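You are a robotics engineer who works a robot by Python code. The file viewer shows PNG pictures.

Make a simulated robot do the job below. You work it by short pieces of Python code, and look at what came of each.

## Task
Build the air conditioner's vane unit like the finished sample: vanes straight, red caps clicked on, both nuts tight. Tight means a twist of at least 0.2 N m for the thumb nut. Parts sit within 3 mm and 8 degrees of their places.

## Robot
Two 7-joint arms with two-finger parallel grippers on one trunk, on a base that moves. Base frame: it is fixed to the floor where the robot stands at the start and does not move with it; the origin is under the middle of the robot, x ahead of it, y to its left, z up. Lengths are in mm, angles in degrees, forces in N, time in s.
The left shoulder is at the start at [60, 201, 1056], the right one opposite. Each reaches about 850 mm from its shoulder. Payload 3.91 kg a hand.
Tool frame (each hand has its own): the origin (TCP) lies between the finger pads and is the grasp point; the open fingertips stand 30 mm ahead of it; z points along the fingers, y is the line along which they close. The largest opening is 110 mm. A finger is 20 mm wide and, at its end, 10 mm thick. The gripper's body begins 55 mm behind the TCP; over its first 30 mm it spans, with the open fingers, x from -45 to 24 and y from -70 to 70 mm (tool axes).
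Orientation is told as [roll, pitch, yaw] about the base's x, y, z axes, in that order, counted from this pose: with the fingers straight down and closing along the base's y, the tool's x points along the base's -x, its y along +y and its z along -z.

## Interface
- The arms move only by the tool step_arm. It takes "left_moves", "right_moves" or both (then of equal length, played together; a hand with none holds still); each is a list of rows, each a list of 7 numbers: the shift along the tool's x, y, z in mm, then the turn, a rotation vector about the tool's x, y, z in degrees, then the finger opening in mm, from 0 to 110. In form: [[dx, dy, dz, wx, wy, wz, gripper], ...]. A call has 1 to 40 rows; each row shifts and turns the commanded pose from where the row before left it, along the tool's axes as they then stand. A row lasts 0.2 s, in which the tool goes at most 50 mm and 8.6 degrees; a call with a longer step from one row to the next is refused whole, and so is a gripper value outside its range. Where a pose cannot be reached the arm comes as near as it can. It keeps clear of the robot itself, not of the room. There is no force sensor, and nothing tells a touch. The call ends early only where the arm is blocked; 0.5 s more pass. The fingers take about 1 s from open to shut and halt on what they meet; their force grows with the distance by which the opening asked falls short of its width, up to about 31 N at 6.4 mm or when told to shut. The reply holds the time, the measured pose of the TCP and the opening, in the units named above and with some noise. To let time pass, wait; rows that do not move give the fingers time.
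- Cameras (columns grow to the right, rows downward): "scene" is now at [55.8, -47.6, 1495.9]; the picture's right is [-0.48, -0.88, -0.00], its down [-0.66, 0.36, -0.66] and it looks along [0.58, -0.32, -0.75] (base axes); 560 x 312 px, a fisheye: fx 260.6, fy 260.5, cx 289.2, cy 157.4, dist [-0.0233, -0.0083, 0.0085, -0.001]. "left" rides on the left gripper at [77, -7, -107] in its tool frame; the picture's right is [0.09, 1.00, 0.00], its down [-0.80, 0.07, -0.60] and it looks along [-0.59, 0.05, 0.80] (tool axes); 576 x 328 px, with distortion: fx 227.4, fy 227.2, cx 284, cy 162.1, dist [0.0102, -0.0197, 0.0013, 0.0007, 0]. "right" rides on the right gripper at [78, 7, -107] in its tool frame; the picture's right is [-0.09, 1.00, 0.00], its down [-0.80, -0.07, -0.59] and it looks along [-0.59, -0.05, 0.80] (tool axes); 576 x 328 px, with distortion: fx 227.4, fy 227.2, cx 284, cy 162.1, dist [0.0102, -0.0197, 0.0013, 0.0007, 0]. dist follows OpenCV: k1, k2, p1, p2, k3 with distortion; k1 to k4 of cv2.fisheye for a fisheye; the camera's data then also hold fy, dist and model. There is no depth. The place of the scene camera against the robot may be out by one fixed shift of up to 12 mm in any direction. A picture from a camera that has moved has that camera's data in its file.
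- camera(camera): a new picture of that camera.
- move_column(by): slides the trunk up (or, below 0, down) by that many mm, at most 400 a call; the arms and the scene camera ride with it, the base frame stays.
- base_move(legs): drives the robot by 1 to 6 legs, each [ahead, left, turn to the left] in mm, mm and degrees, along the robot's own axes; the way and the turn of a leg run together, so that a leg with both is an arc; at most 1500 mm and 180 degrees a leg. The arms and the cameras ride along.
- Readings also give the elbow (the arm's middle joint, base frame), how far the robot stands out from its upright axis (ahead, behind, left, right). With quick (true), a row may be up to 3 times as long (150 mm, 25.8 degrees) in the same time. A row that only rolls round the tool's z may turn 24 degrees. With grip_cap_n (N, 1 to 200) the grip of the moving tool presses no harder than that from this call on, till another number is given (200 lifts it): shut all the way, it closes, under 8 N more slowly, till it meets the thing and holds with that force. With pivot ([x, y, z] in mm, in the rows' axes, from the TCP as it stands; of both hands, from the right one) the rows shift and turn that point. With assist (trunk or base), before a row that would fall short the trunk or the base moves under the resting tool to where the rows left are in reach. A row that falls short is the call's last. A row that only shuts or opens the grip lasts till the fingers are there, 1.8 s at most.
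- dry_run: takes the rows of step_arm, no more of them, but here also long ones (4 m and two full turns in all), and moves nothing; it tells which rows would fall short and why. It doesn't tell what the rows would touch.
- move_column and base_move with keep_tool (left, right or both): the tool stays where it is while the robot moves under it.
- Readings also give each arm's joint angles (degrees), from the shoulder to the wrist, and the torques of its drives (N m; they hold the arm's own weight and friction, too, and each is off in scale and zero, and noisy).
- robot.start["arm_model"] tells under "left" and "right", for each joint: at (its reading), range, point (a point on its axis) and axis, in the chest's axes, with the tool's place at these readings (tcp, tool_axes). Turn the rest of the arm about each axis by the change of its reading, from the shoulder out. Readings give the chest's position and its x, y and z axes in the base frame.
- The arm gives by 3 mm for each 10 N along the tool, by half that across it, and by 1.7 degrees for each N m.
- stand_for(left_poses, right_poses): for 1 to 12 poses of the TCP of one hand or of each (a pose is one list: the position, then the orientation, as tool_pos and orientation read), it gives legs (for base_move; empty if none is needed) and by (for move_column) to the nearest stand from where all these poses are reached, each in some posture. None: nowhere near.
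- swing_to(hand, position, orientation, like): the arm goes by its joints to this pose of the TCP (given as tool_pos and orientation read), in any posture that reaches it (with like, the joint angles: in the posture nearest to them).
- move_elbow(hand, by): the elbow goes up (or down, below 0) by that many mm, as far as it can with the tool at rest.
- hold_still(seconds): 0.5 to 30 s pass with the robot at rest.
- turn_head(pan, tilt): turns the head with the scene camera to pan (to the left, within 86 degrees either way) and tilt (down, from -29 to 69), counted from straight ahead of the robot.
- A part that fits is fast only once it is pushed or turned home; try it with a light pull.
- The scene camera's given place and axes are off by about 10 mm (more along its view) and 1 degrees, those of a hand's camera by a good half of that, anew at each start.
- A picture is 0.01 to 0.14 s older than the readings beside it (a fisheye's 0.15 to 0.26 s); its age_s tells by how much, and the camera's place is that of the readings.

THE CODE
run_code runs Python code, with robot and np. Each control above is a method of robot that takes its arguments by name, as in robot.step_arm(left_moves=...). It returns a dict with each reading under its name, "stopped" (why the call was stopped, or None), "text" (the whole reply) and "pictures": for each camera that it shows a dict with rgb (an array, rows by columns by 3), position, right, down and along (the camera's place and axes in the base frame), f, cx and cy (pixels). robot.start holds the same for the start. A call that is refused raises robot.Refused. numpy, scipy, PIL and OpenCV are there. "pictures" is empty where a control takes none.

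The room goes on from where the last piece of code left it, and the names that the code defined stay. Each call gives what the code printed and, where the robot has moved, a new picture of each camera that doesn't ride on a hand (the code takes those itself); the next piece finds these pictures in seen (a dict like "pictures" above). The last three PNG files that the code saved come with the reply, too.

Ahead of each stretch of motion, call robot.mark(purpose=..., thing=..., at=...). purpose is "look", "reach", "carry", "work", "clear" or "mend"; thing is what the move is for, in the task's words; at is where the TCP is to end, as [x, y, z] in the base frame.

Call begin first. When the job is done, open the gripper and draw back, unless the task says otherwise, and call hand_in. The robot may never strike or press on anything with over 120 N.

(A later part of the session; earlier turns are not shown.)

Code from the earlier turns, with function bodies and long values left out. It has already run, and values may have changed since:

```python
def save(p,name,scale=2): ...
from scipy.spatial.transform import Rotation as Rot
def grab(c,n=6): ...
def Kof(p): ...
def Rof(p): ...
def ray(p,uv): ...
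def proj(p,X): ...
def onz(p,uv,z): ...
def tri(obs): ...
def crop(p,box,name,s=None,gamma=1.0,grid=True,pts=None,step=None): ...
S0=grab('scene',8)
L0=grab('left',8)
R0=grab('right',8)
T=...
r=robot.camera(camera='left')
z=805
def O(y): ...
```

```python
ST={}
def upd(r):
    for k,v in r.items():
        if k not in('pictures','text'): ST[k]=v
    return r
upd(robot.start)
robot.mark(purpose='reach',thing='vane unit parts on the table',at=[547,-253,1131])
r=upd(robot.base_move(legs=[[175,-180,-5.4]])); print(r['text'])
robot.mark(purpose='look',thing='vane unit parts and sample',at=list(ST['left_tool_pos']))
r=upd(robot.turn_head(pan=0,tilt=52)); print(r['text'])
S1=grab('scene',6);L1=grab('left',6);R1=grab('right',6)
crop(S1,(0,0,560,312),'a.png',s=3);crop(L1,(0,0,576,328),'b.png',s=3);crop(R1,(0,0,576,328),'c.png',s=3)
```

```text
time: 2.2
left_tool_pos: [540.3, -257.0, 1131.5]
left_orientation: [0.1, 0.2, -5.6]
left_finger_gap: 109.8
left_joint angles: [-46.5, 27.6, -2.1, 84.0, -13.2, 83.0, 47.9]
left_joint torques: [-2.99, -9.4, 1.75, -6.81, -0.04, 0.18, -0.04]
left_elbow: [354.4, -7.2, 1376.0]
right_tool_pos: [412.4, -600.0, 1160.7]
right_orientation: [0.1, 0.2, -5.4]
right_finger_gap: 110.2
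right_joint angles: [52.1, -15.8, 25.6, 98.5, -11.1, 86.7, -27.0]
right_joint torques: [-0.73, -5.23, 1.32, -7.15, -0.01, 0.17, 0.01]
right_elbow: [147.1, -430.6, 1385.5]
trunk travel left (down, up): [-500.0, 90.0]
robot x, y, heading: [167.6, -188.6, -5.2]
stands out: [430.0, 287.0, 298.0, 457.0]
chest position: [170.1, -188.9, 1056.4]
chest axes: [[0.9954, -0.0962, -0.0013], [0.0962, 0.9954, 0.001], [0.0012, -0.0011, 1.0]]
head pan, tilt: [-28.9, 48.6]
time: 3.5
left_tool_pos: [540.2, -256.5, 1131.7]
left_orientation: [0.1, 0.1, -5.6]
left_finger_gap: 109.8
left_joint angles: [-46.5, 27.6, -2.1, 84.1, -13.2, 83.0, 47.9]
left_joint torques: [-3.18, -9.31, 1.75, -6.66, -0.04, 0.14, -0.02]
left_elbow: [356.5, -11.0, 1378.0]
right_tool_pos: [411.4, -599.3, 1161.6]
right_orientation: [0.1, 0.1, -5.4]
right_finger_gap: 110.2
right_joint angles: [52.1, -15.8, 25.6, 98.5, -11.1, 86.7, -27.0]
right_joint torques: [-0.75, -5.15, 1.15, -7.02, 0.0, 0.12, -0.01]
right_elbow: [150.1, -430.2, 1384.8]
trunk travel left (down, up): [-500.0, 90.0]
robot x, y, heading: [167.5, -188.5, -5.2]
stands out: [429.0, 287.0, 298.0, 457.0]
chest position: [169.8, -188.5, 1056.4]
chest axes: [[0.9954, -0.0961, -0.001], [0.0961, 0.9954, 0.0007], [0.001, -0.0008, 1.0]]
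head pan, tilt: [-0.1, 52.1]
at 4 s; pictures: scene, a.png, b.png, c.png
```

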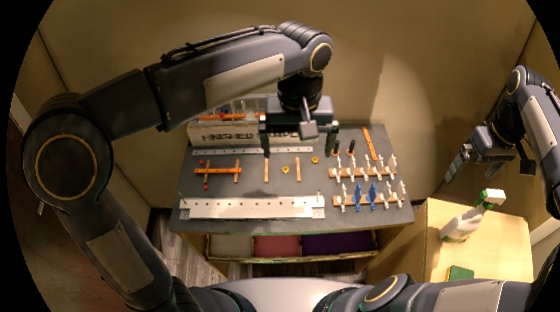

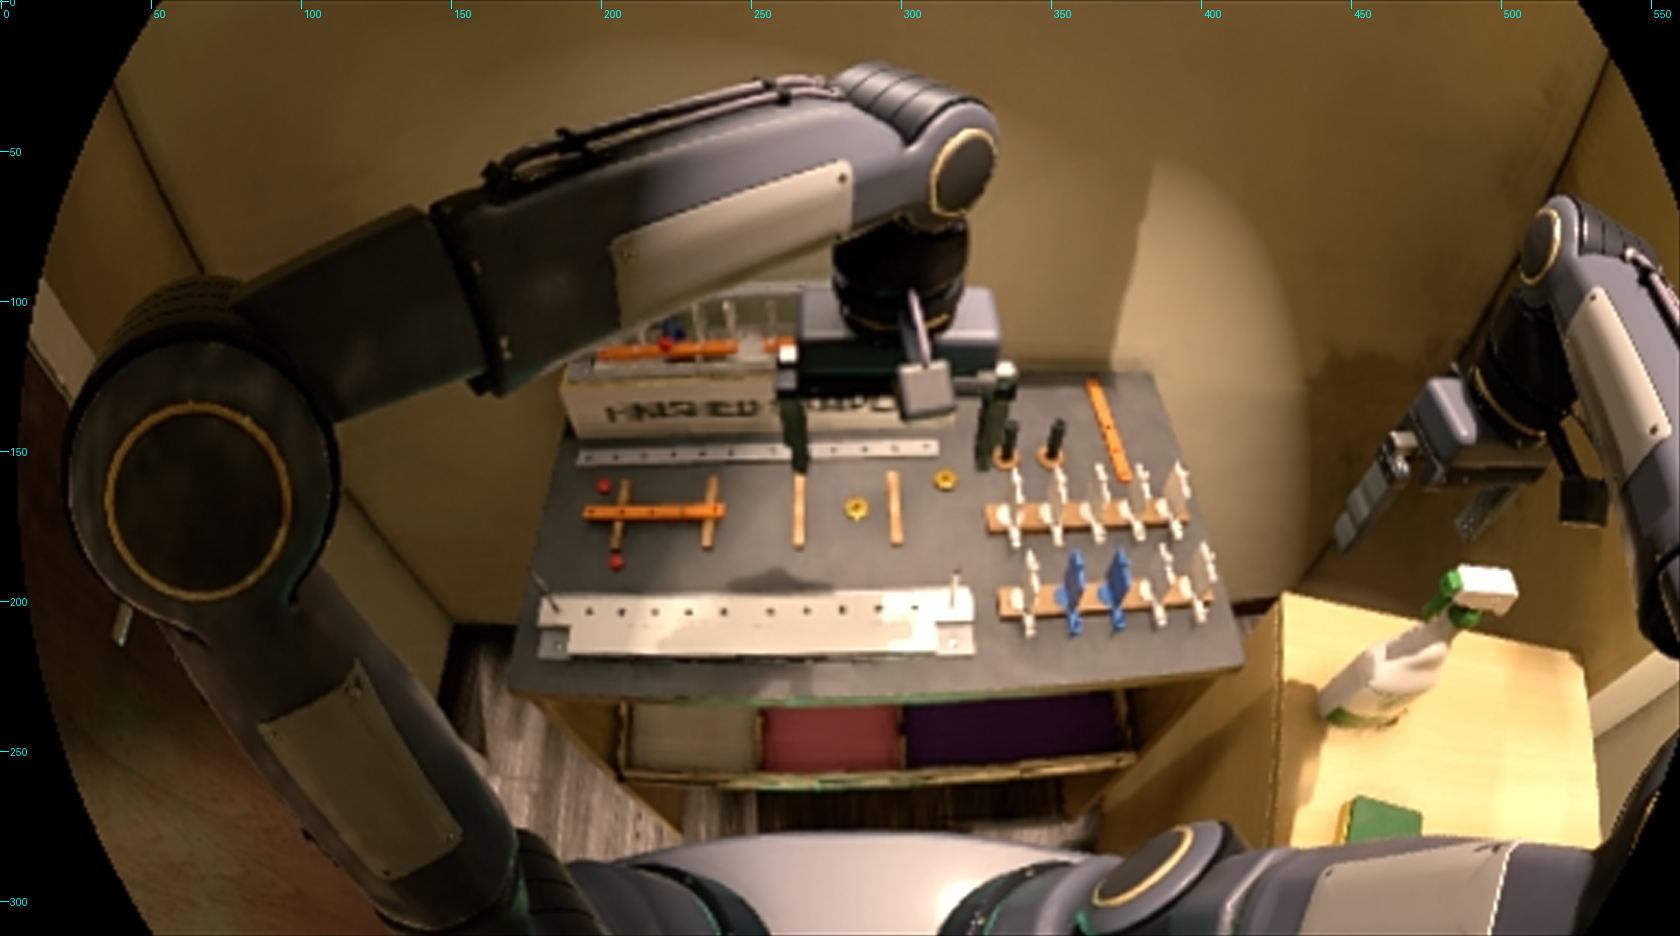

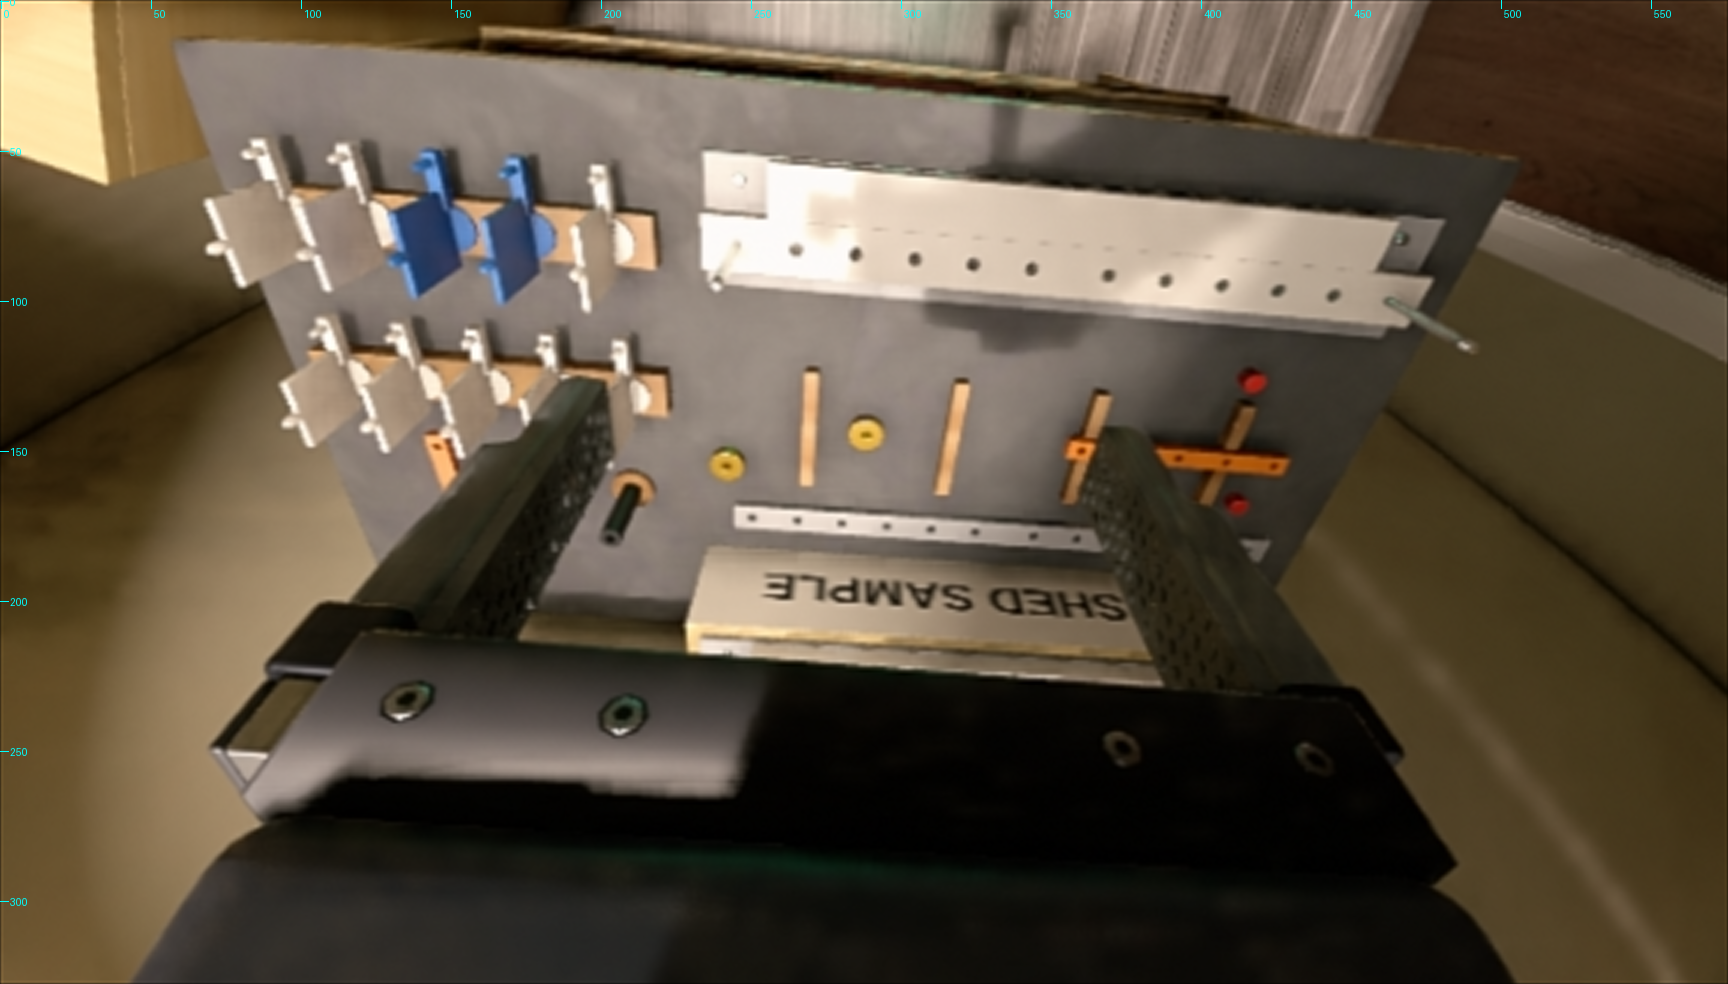

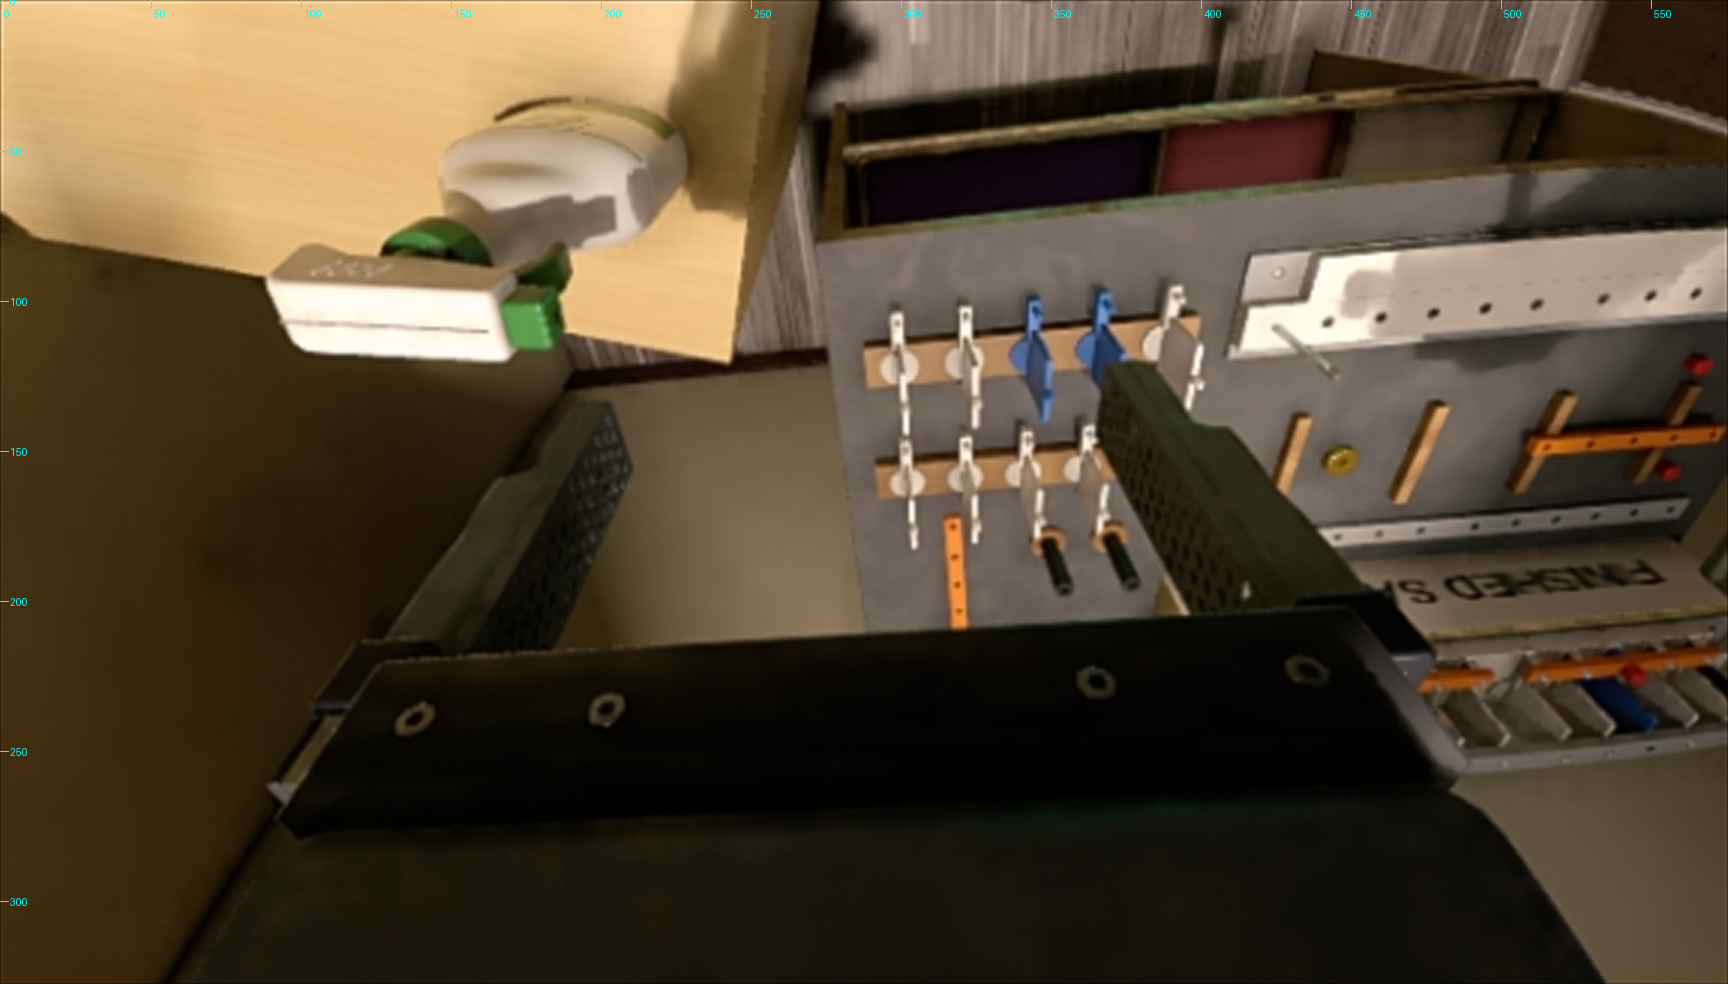

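```python
RD=np.diag([-1.,1,-1])
def Rrpy(r,p,y): return Rot.from_euler('xyz',[r,p,y],degrees=True).as_matrix()@RD
def rpy(R): return Rot.from_matrix(R@RD).as_euler('xyz',degrees=True)
MOUNT={'left':[],'right':[]}
def note_mount(h,p,st):
    R=Rrpy(*st[h+'_orientation']); t=np.array(st[h+'_tool_pos'])
    m=R.T@(p['position']-t); Rm=R.T@Rof(p)
    MOUNT[h].append((m,Rm)); return m,Rot.from_matrix(Rm).as_rotvec(degrees=True)
np.set_printoptions(precision=2)
print(note_mount('left',L0,robot.start),note_mount('left',L1,ST))
print(note_mount('right',R0,robot.start),note_mount('right',R1,ST))
for i in range(3):
    r=robot.camera(camera='left'); print(r['taken'] if not isinstance(r['taken'],dict) else r['taken'].keys(), r['pictures']['left']['position'], r['pictures']['left']['age_s'])
    a=r['pictures']['left']['rgb'].astype(float); print(np.std(a-L1['rgb']))
crop(L1,(60,40,240,190),'a.png',s=7)
crop(L1,(220,40,500,200),'b.png',s=6)
crop(R1,(440,160,576,270),'c.png',s=8,gamma=0.7)
```

```text
(array([  77.69,   -5.6 , -108.26]), array([-29.5 , -26.96,  81.88])) (array([  77.9 ,   -6.53, -106.68]), array([-29.45, -26.85,  81.84]))
(array([  77.49,    8.  , -105.96]), array([-27.73, -30.17,  91.51])) (array([  76.99,    6.19, -107.46]), array([-27.55, -30.13,  91.59]))
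 [ 462.2 -255.6 1238.5] 0.032
0.9104203962098885
 [ 462.2 -255.6 1238.5] 0.032
0.9924751207112827
 [ 462.2 -255.6 1238.5] 0.032
1.7206727682180074
at 4 s; pictures: a.png, b.png, c.png
```

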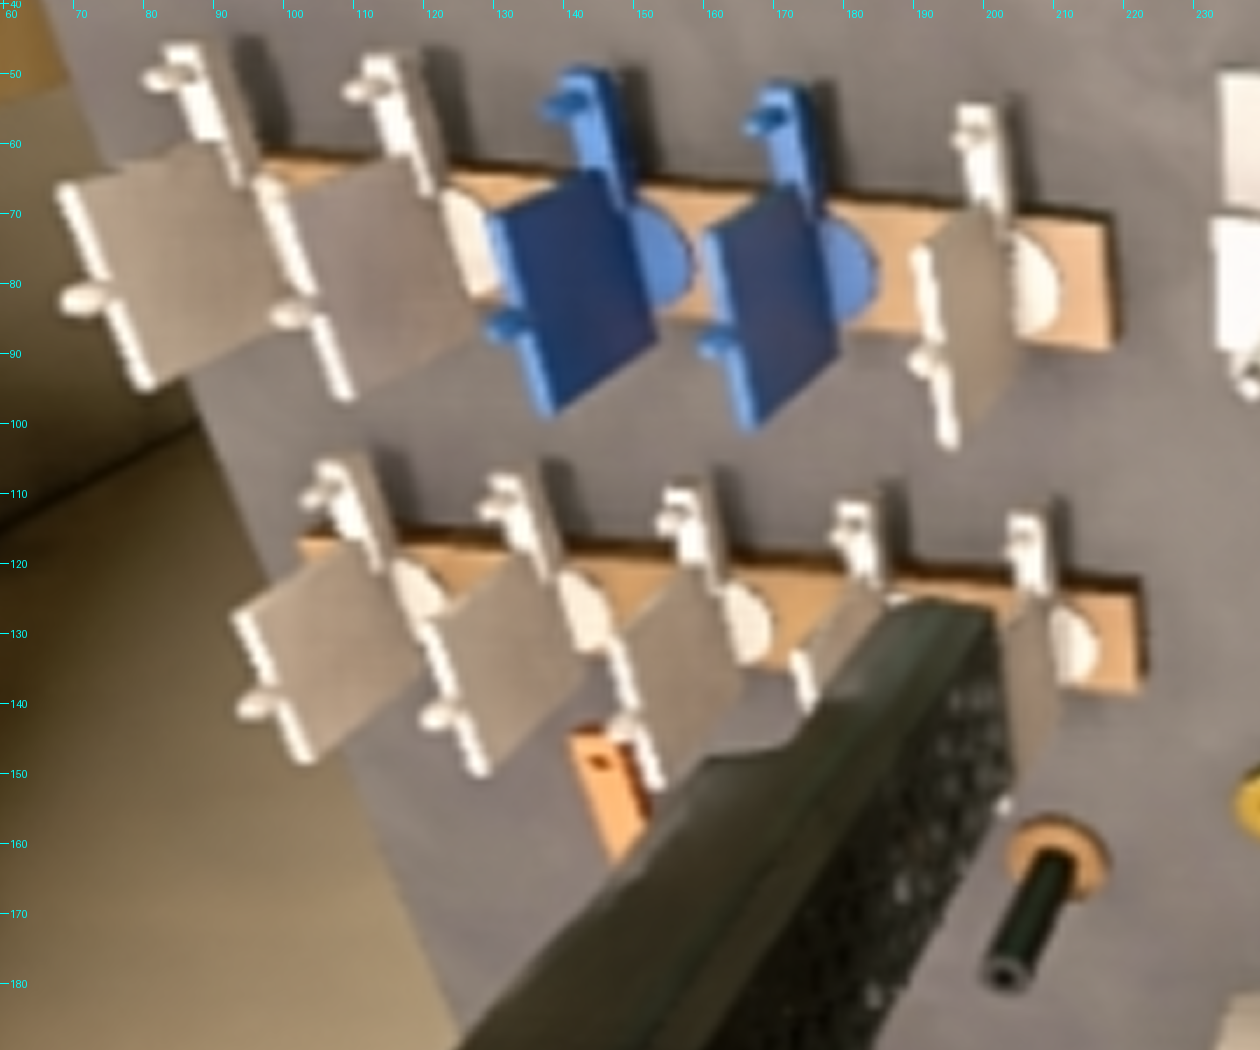

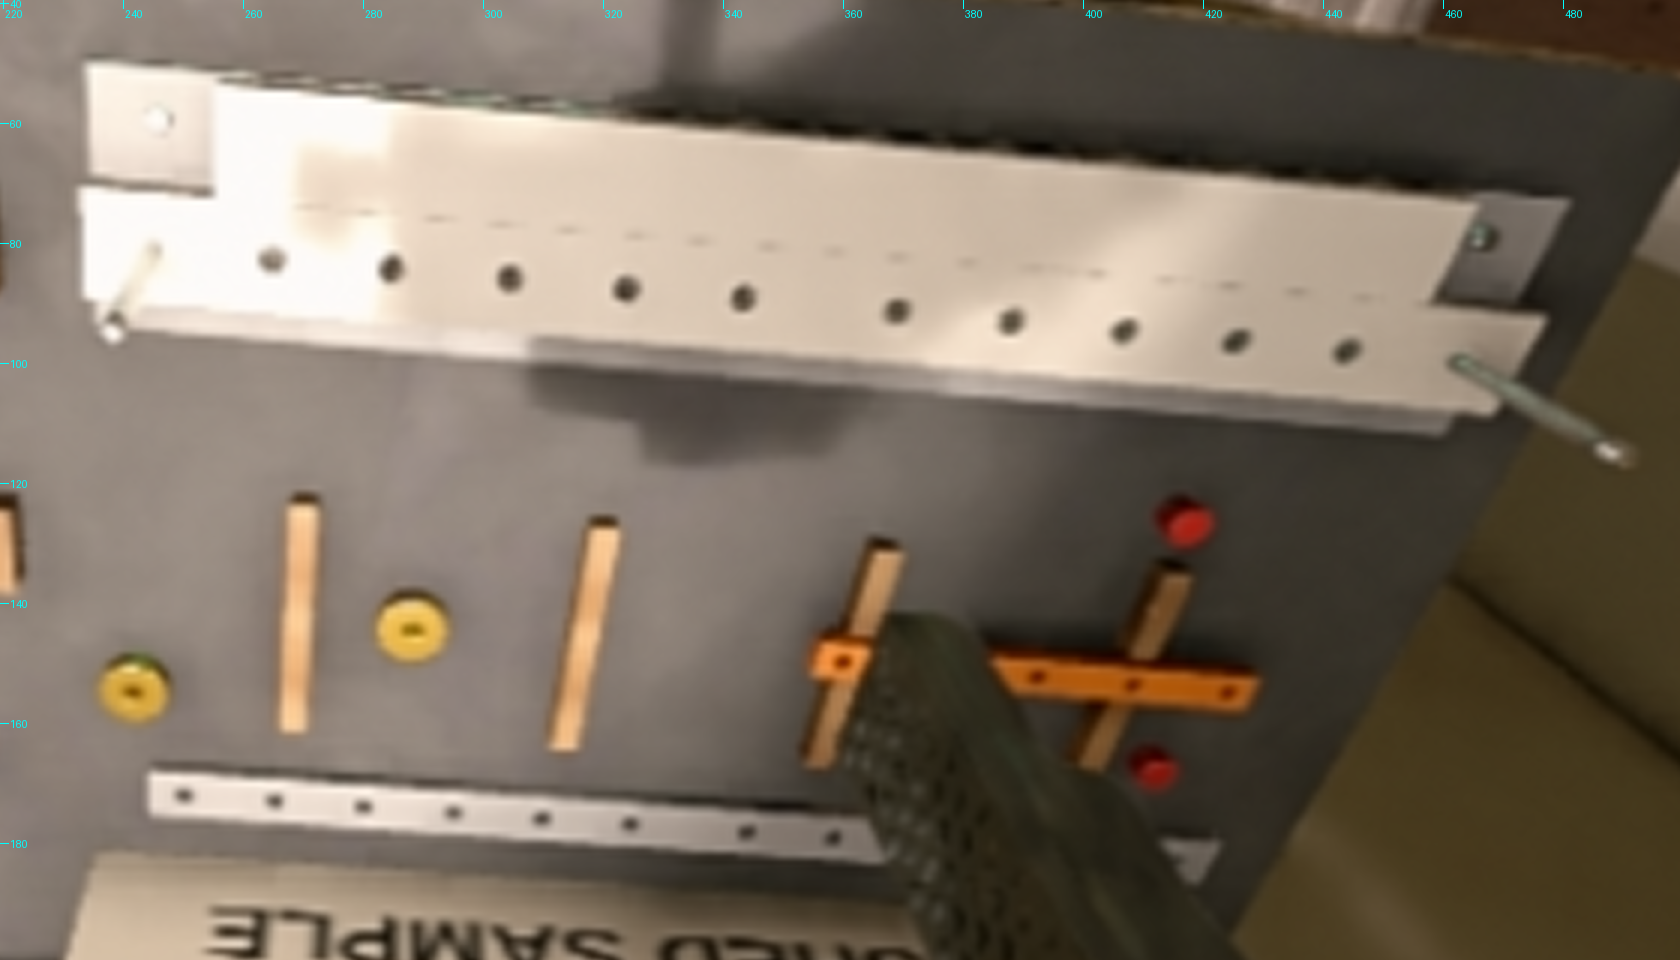

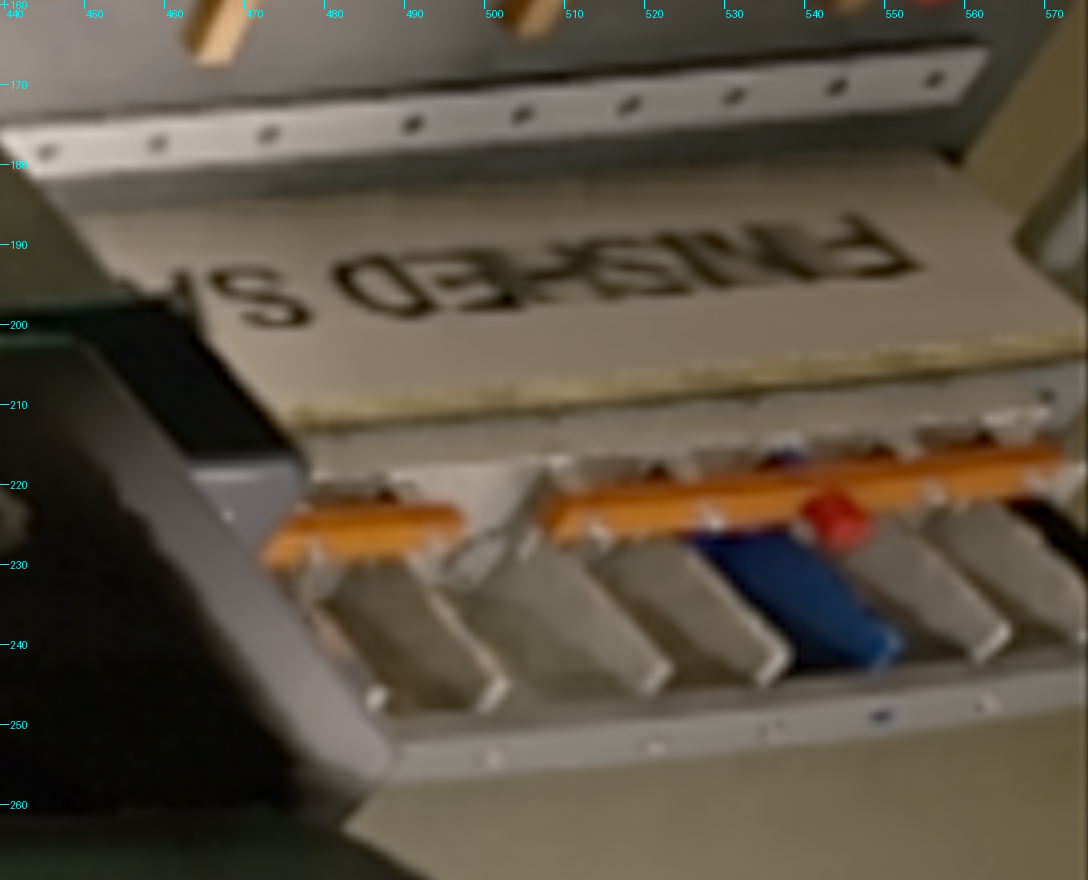

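```python
MN={'left':None,'right':None}
def mount_mean(h):
    ms=MOUNT[h]; m=np.mean([a for a,b in ms],0); R=Rot.from_matrix(np.array([b for a,b in ms])).mean().as_matrix(); return m,R
GR={'left':110.,'right':110.}
def meas(h): return np.array(ST[h+'_tool_pos'],float),Rrpy(*ST[h+'_orientation'])
def slerp(R0,R1,s): return R0@Rot.from_rotvec(s*Rot.from_matrix(R0.T@R1).as_rotvec()).as_matrix()
def plan(start,g0,wps,T=0.4):
    # wps: dict(p,R,g,v,w) ; returns list of (p,R,g) each 0.2 s
    ts=[0];ps=[np.array(start[0],float)];Rs=[start[1]];gs=[g0]
    for w in wps:
        p=np.array(w.get('p',ps[-1]),float);R=w.get('R',Rs[-1])
        d=np.linalg.norm(p-ps[-1]);a=np.degrees(np.linalg.norm(Rot.from_matrix(Rs[-1].T@R).as_rotvec()))
        ts.append(ts[-1]+max(d/w.get('v',200),a/w.get('w',38),w.get('t',0.02)));ps.append(p);Rs.append(R);gs.append(w.get('g',gs[-1]))
    ts=np.array(ts);tot=ts[-1]+T;n=int(np.ceil(tot/0.2-1e-6));k=tot/(n*0.2)
    def at(t):
        t=min(max(t,0),ts[-1]);i=min(np.searchsorted(ts,t,side='right')-1,len(ts)-2);s=(t-ts[i])/(ts[i+1]-ts[i])
        return ps[i]+s*(ps[i+1]-ps[i]),slerp(Rs[i],Rs[i+1],s),gs[i+1]
    out=[]
    for j in range(1,n+1):
        t=j*0.2*k;ss=[at(t-x) for x in np.linspace(0,T,9)] if T>0 else [at(t)]
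        p=np.mean([s[0] for s in ss],0);R=Rot.from_matrix(np.array([s[1] for s in ss])).mean().as_matrix()
        out.append((p,R,at(t-T-0.1*k)[2] if j<n else gs[-1]))
    return out
def torows(start,seq):
    p,R=start;rows=[]
    for q,Q,g in seq:
        rows.append([float(x) for x in R.T@(q-p)]+[float(x) for x in Rot.from_matrix(R.T@Q).as_rotvec(degrees=True)]+[float(g)]);p,R=q,Q
    return rows
CMD={h:meas(h) for h in('left','right')}
CMD['left']=(CMD['left'][0],Rrpy(0,0,-5.55));CMD['right']=(CMD['right'][0],Rrpy(0,0,-5.5))
LOG=[]
def go(left=None,right=None,dry=False,T=0.4,quiet=False,**kw):
    seqs={h:plan(CMD[h],GR[h],w,T) for h,w in(('left',left),('right',right)) if w}
    n=max(len(s) for s in seqs.values())
    for h in seqs: seqs[h]+= [seqs[h][-1]]*(n-len(seqs[h]))
    args={h+'_moves':torows(CMD[h],s) for h,s in seqs.items()}
    if dry:
        r=robot.dry_run(**args);print(n,'rows',r['text']);return r
    r=upd(robot.step_arm(**args,**kw))
    for h,s in seqs.items():
        CMD[h]=(s[-1][0].copy(),s[-1][1].copy());GR[h]=s[-1][2]
    LOG.append(dict(ST))
    if r['stopped']: print('STOPPED',r['stopped']);print(r['text'])
    if not quiet:
        for h in seqs: print(h,'cmd',CMD[h][0],rpy(CMD[h][1]),'meas',ST[h+'_tool_pos'],ST[h+'_orientation'],'gap',ST[h+'_finger_gap'],'q',ST[h+'_joint angles'],'t',ST['time'])
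    return r
YAW=-5.4
print(tri([(L1,(235,182)),(S1,(317,141))]), onz(L1,(235,182),800), onz(R1,(557,178.5),800))
wl=[dict(p=[700,-90,1050],R=Rrpy(0,-49,YAW))]
wr=[dict(p=[585,-414,1020],R=Rrpy(0,0,YAW),g=60)]
go(wl,wr,dry=True)
```

```text
(array([ 420.02, -243.31, 1279.65]), [array([ 2. , 18.2]), array([-0.8, -4.2])]) [ 846.13 -382.92  800.  ] [869.02  89.71 800.  ]
10 rows every row is in reach
at 4 s; pictures: scene
```

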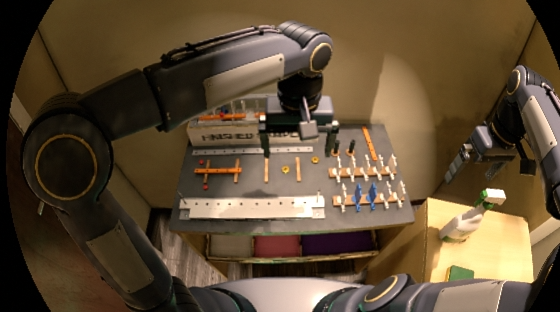

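```python
PICS={'L0':L0,'R0':R0,'L1':L1,'R1':R1}
def snap(h,name,n=4):
    p=grab(h,n);PICS[name]=p;p['gap']=ST[h+'_finger_gap'];p['cmd']=CMD[h];p['meas']=meas(h);p['time']=ST['time'];note_mount(h,p,ST);return p
wl=[dict(p=[700,-110,1050],R=Rrpy(0,-49,YAW))]
robot.mark(purpose='look',thing='finished sample',at=[700,-110,1050])
go(wl,wr)
L2=snap('left','L2');R2=snap('right','R2')
for h in MOUNT: print(h,[m for m,_ in MOUNT[h]])
crop(L2,(0,0,576,328),'a.png',s=3);crop(R2,(0,0,576,328),'b.png',s=3)
```

```text
left cmd [ 700. -110. 1050.] [  0.  -49.   -5.4] meas [699.4, -108.4, 1049.5] [-0.2, -48.9, -5.3] gap 109.8 q [-46.5, 21.0, -31.3, 117.3, -87.5, 18.4, 92.1] t 6.7
right cmd [ 585. -414. 1020.] [ 0.   0.  -5.4] meas [583.5, -414.5, 1020.6] [0.2, 0.3, -5.4] gap 59.9 q [24.9, 26.1, 47.1, 101.6, -39.4, 72.9, 36.8] t 6.7
left [array([  77.69,   -5.6 , -108.26]), array([  77.9 ,   -6.53, -106.68]), array([  77.57,   -7.81, -106.24])]
right [array([  77.49,    8.  , -105.96]), array([  76.99,    6.19, -107.46]), array([  77.95,    8.23, -107.47])]
at 7 s; pictures: scene, a.png, b.png
```

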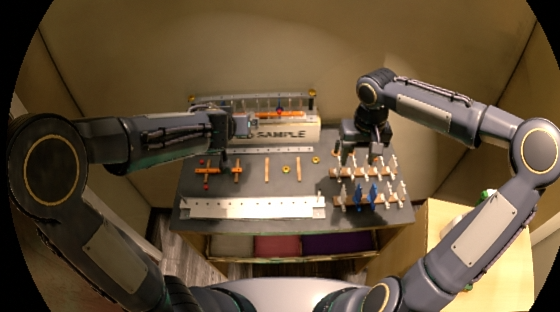

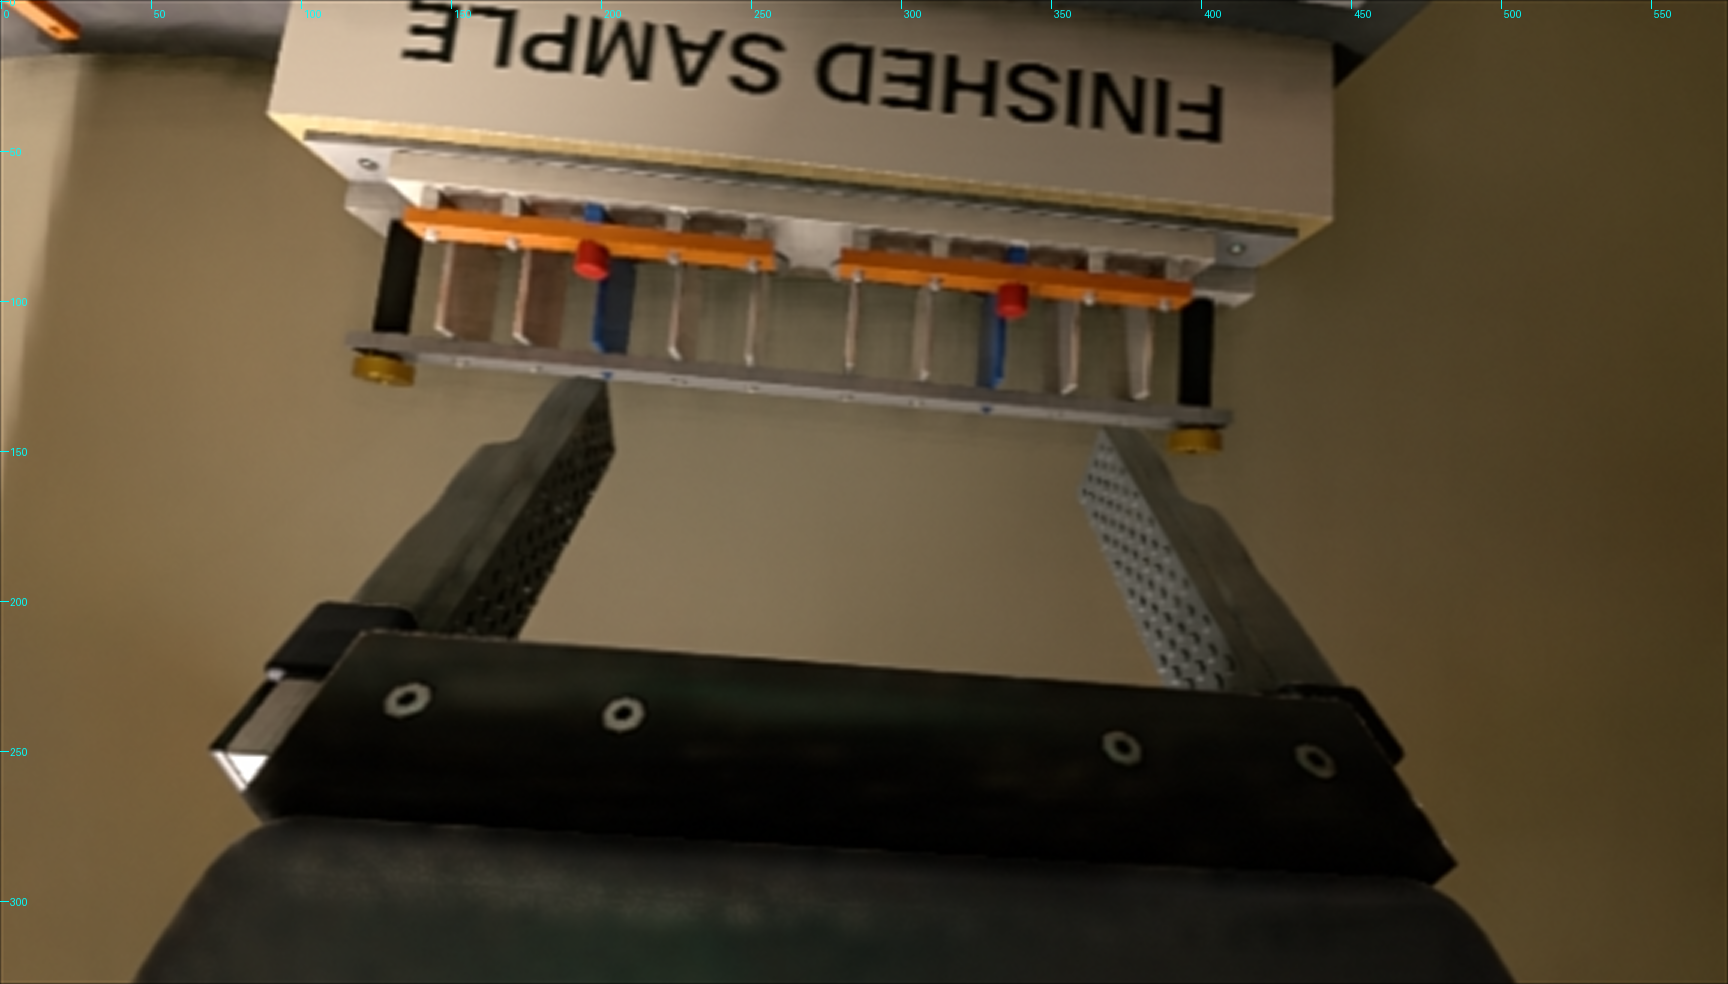

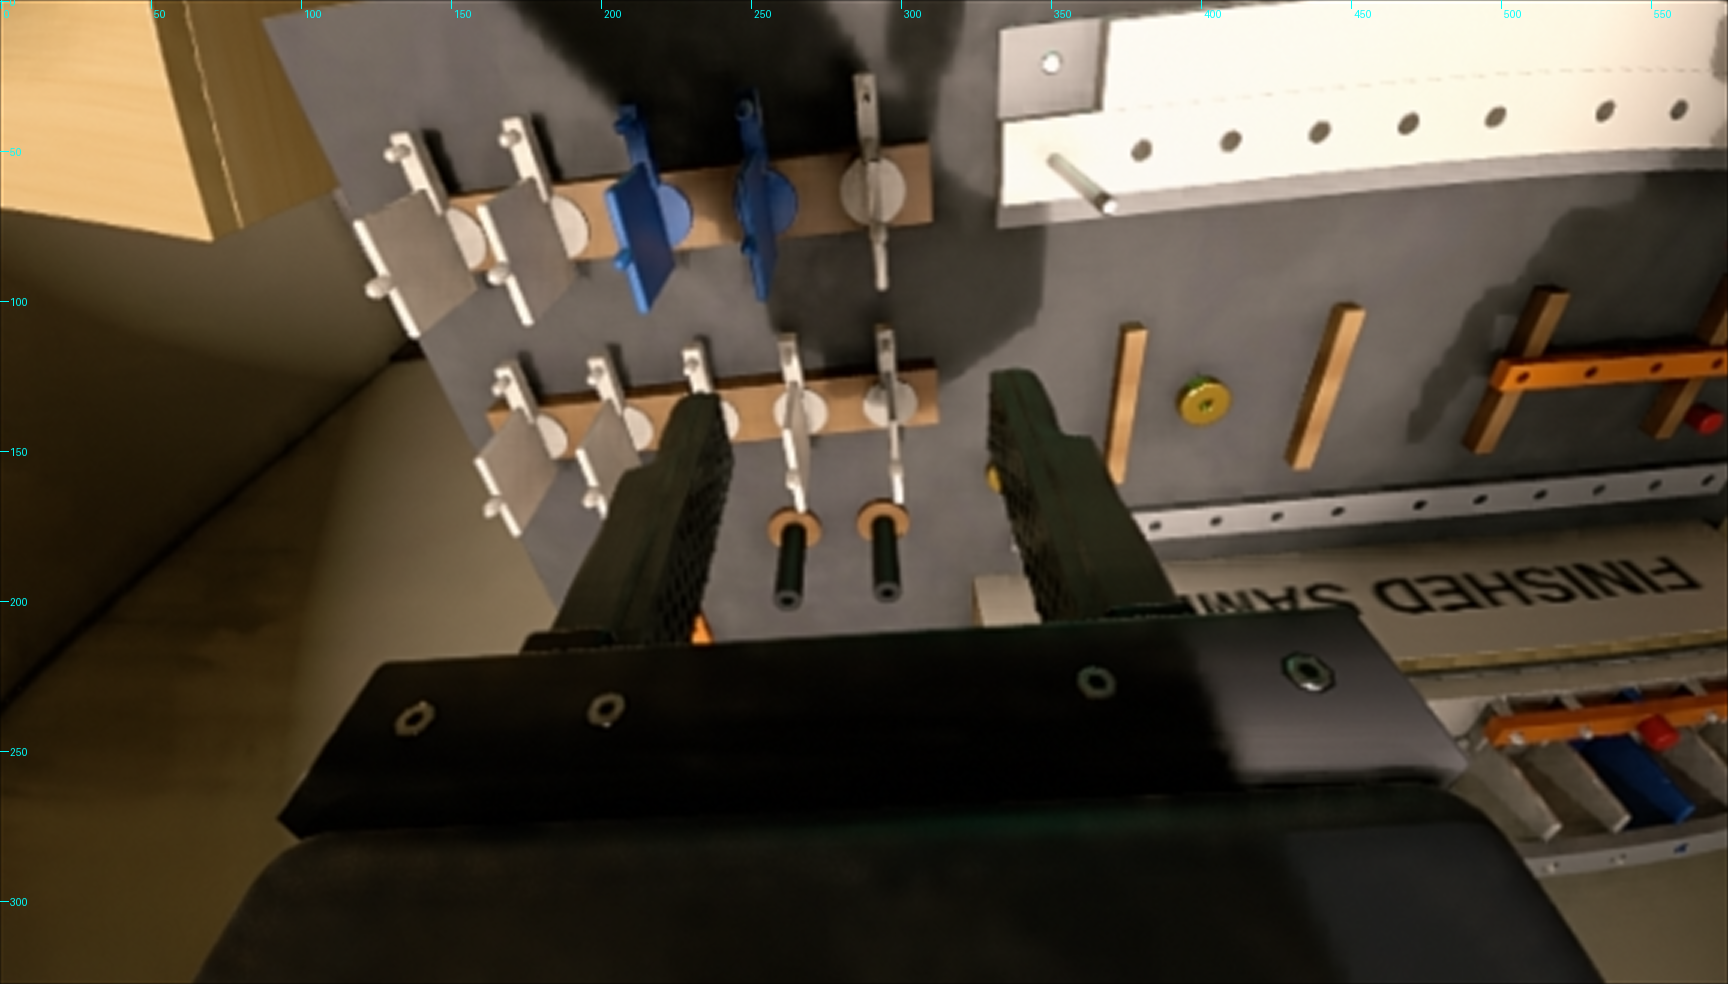

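```python
def crop180(p,box,name,**k):
    im=crop(p,box,name,grid=False,**k); im.rotate(180).save(name)
crop180(L2,(95,35,275,140),'a.png',s=9,gamma=0.8)
crop180(L2,(265,55,445,160),'b.png',s=9,gamma=0.8)
crop(R2,(110,15,320,125),'c.png',s=8,gamma=0.8)
```

```text
at 7 s; pictures: a.png, b.png, c.png
```

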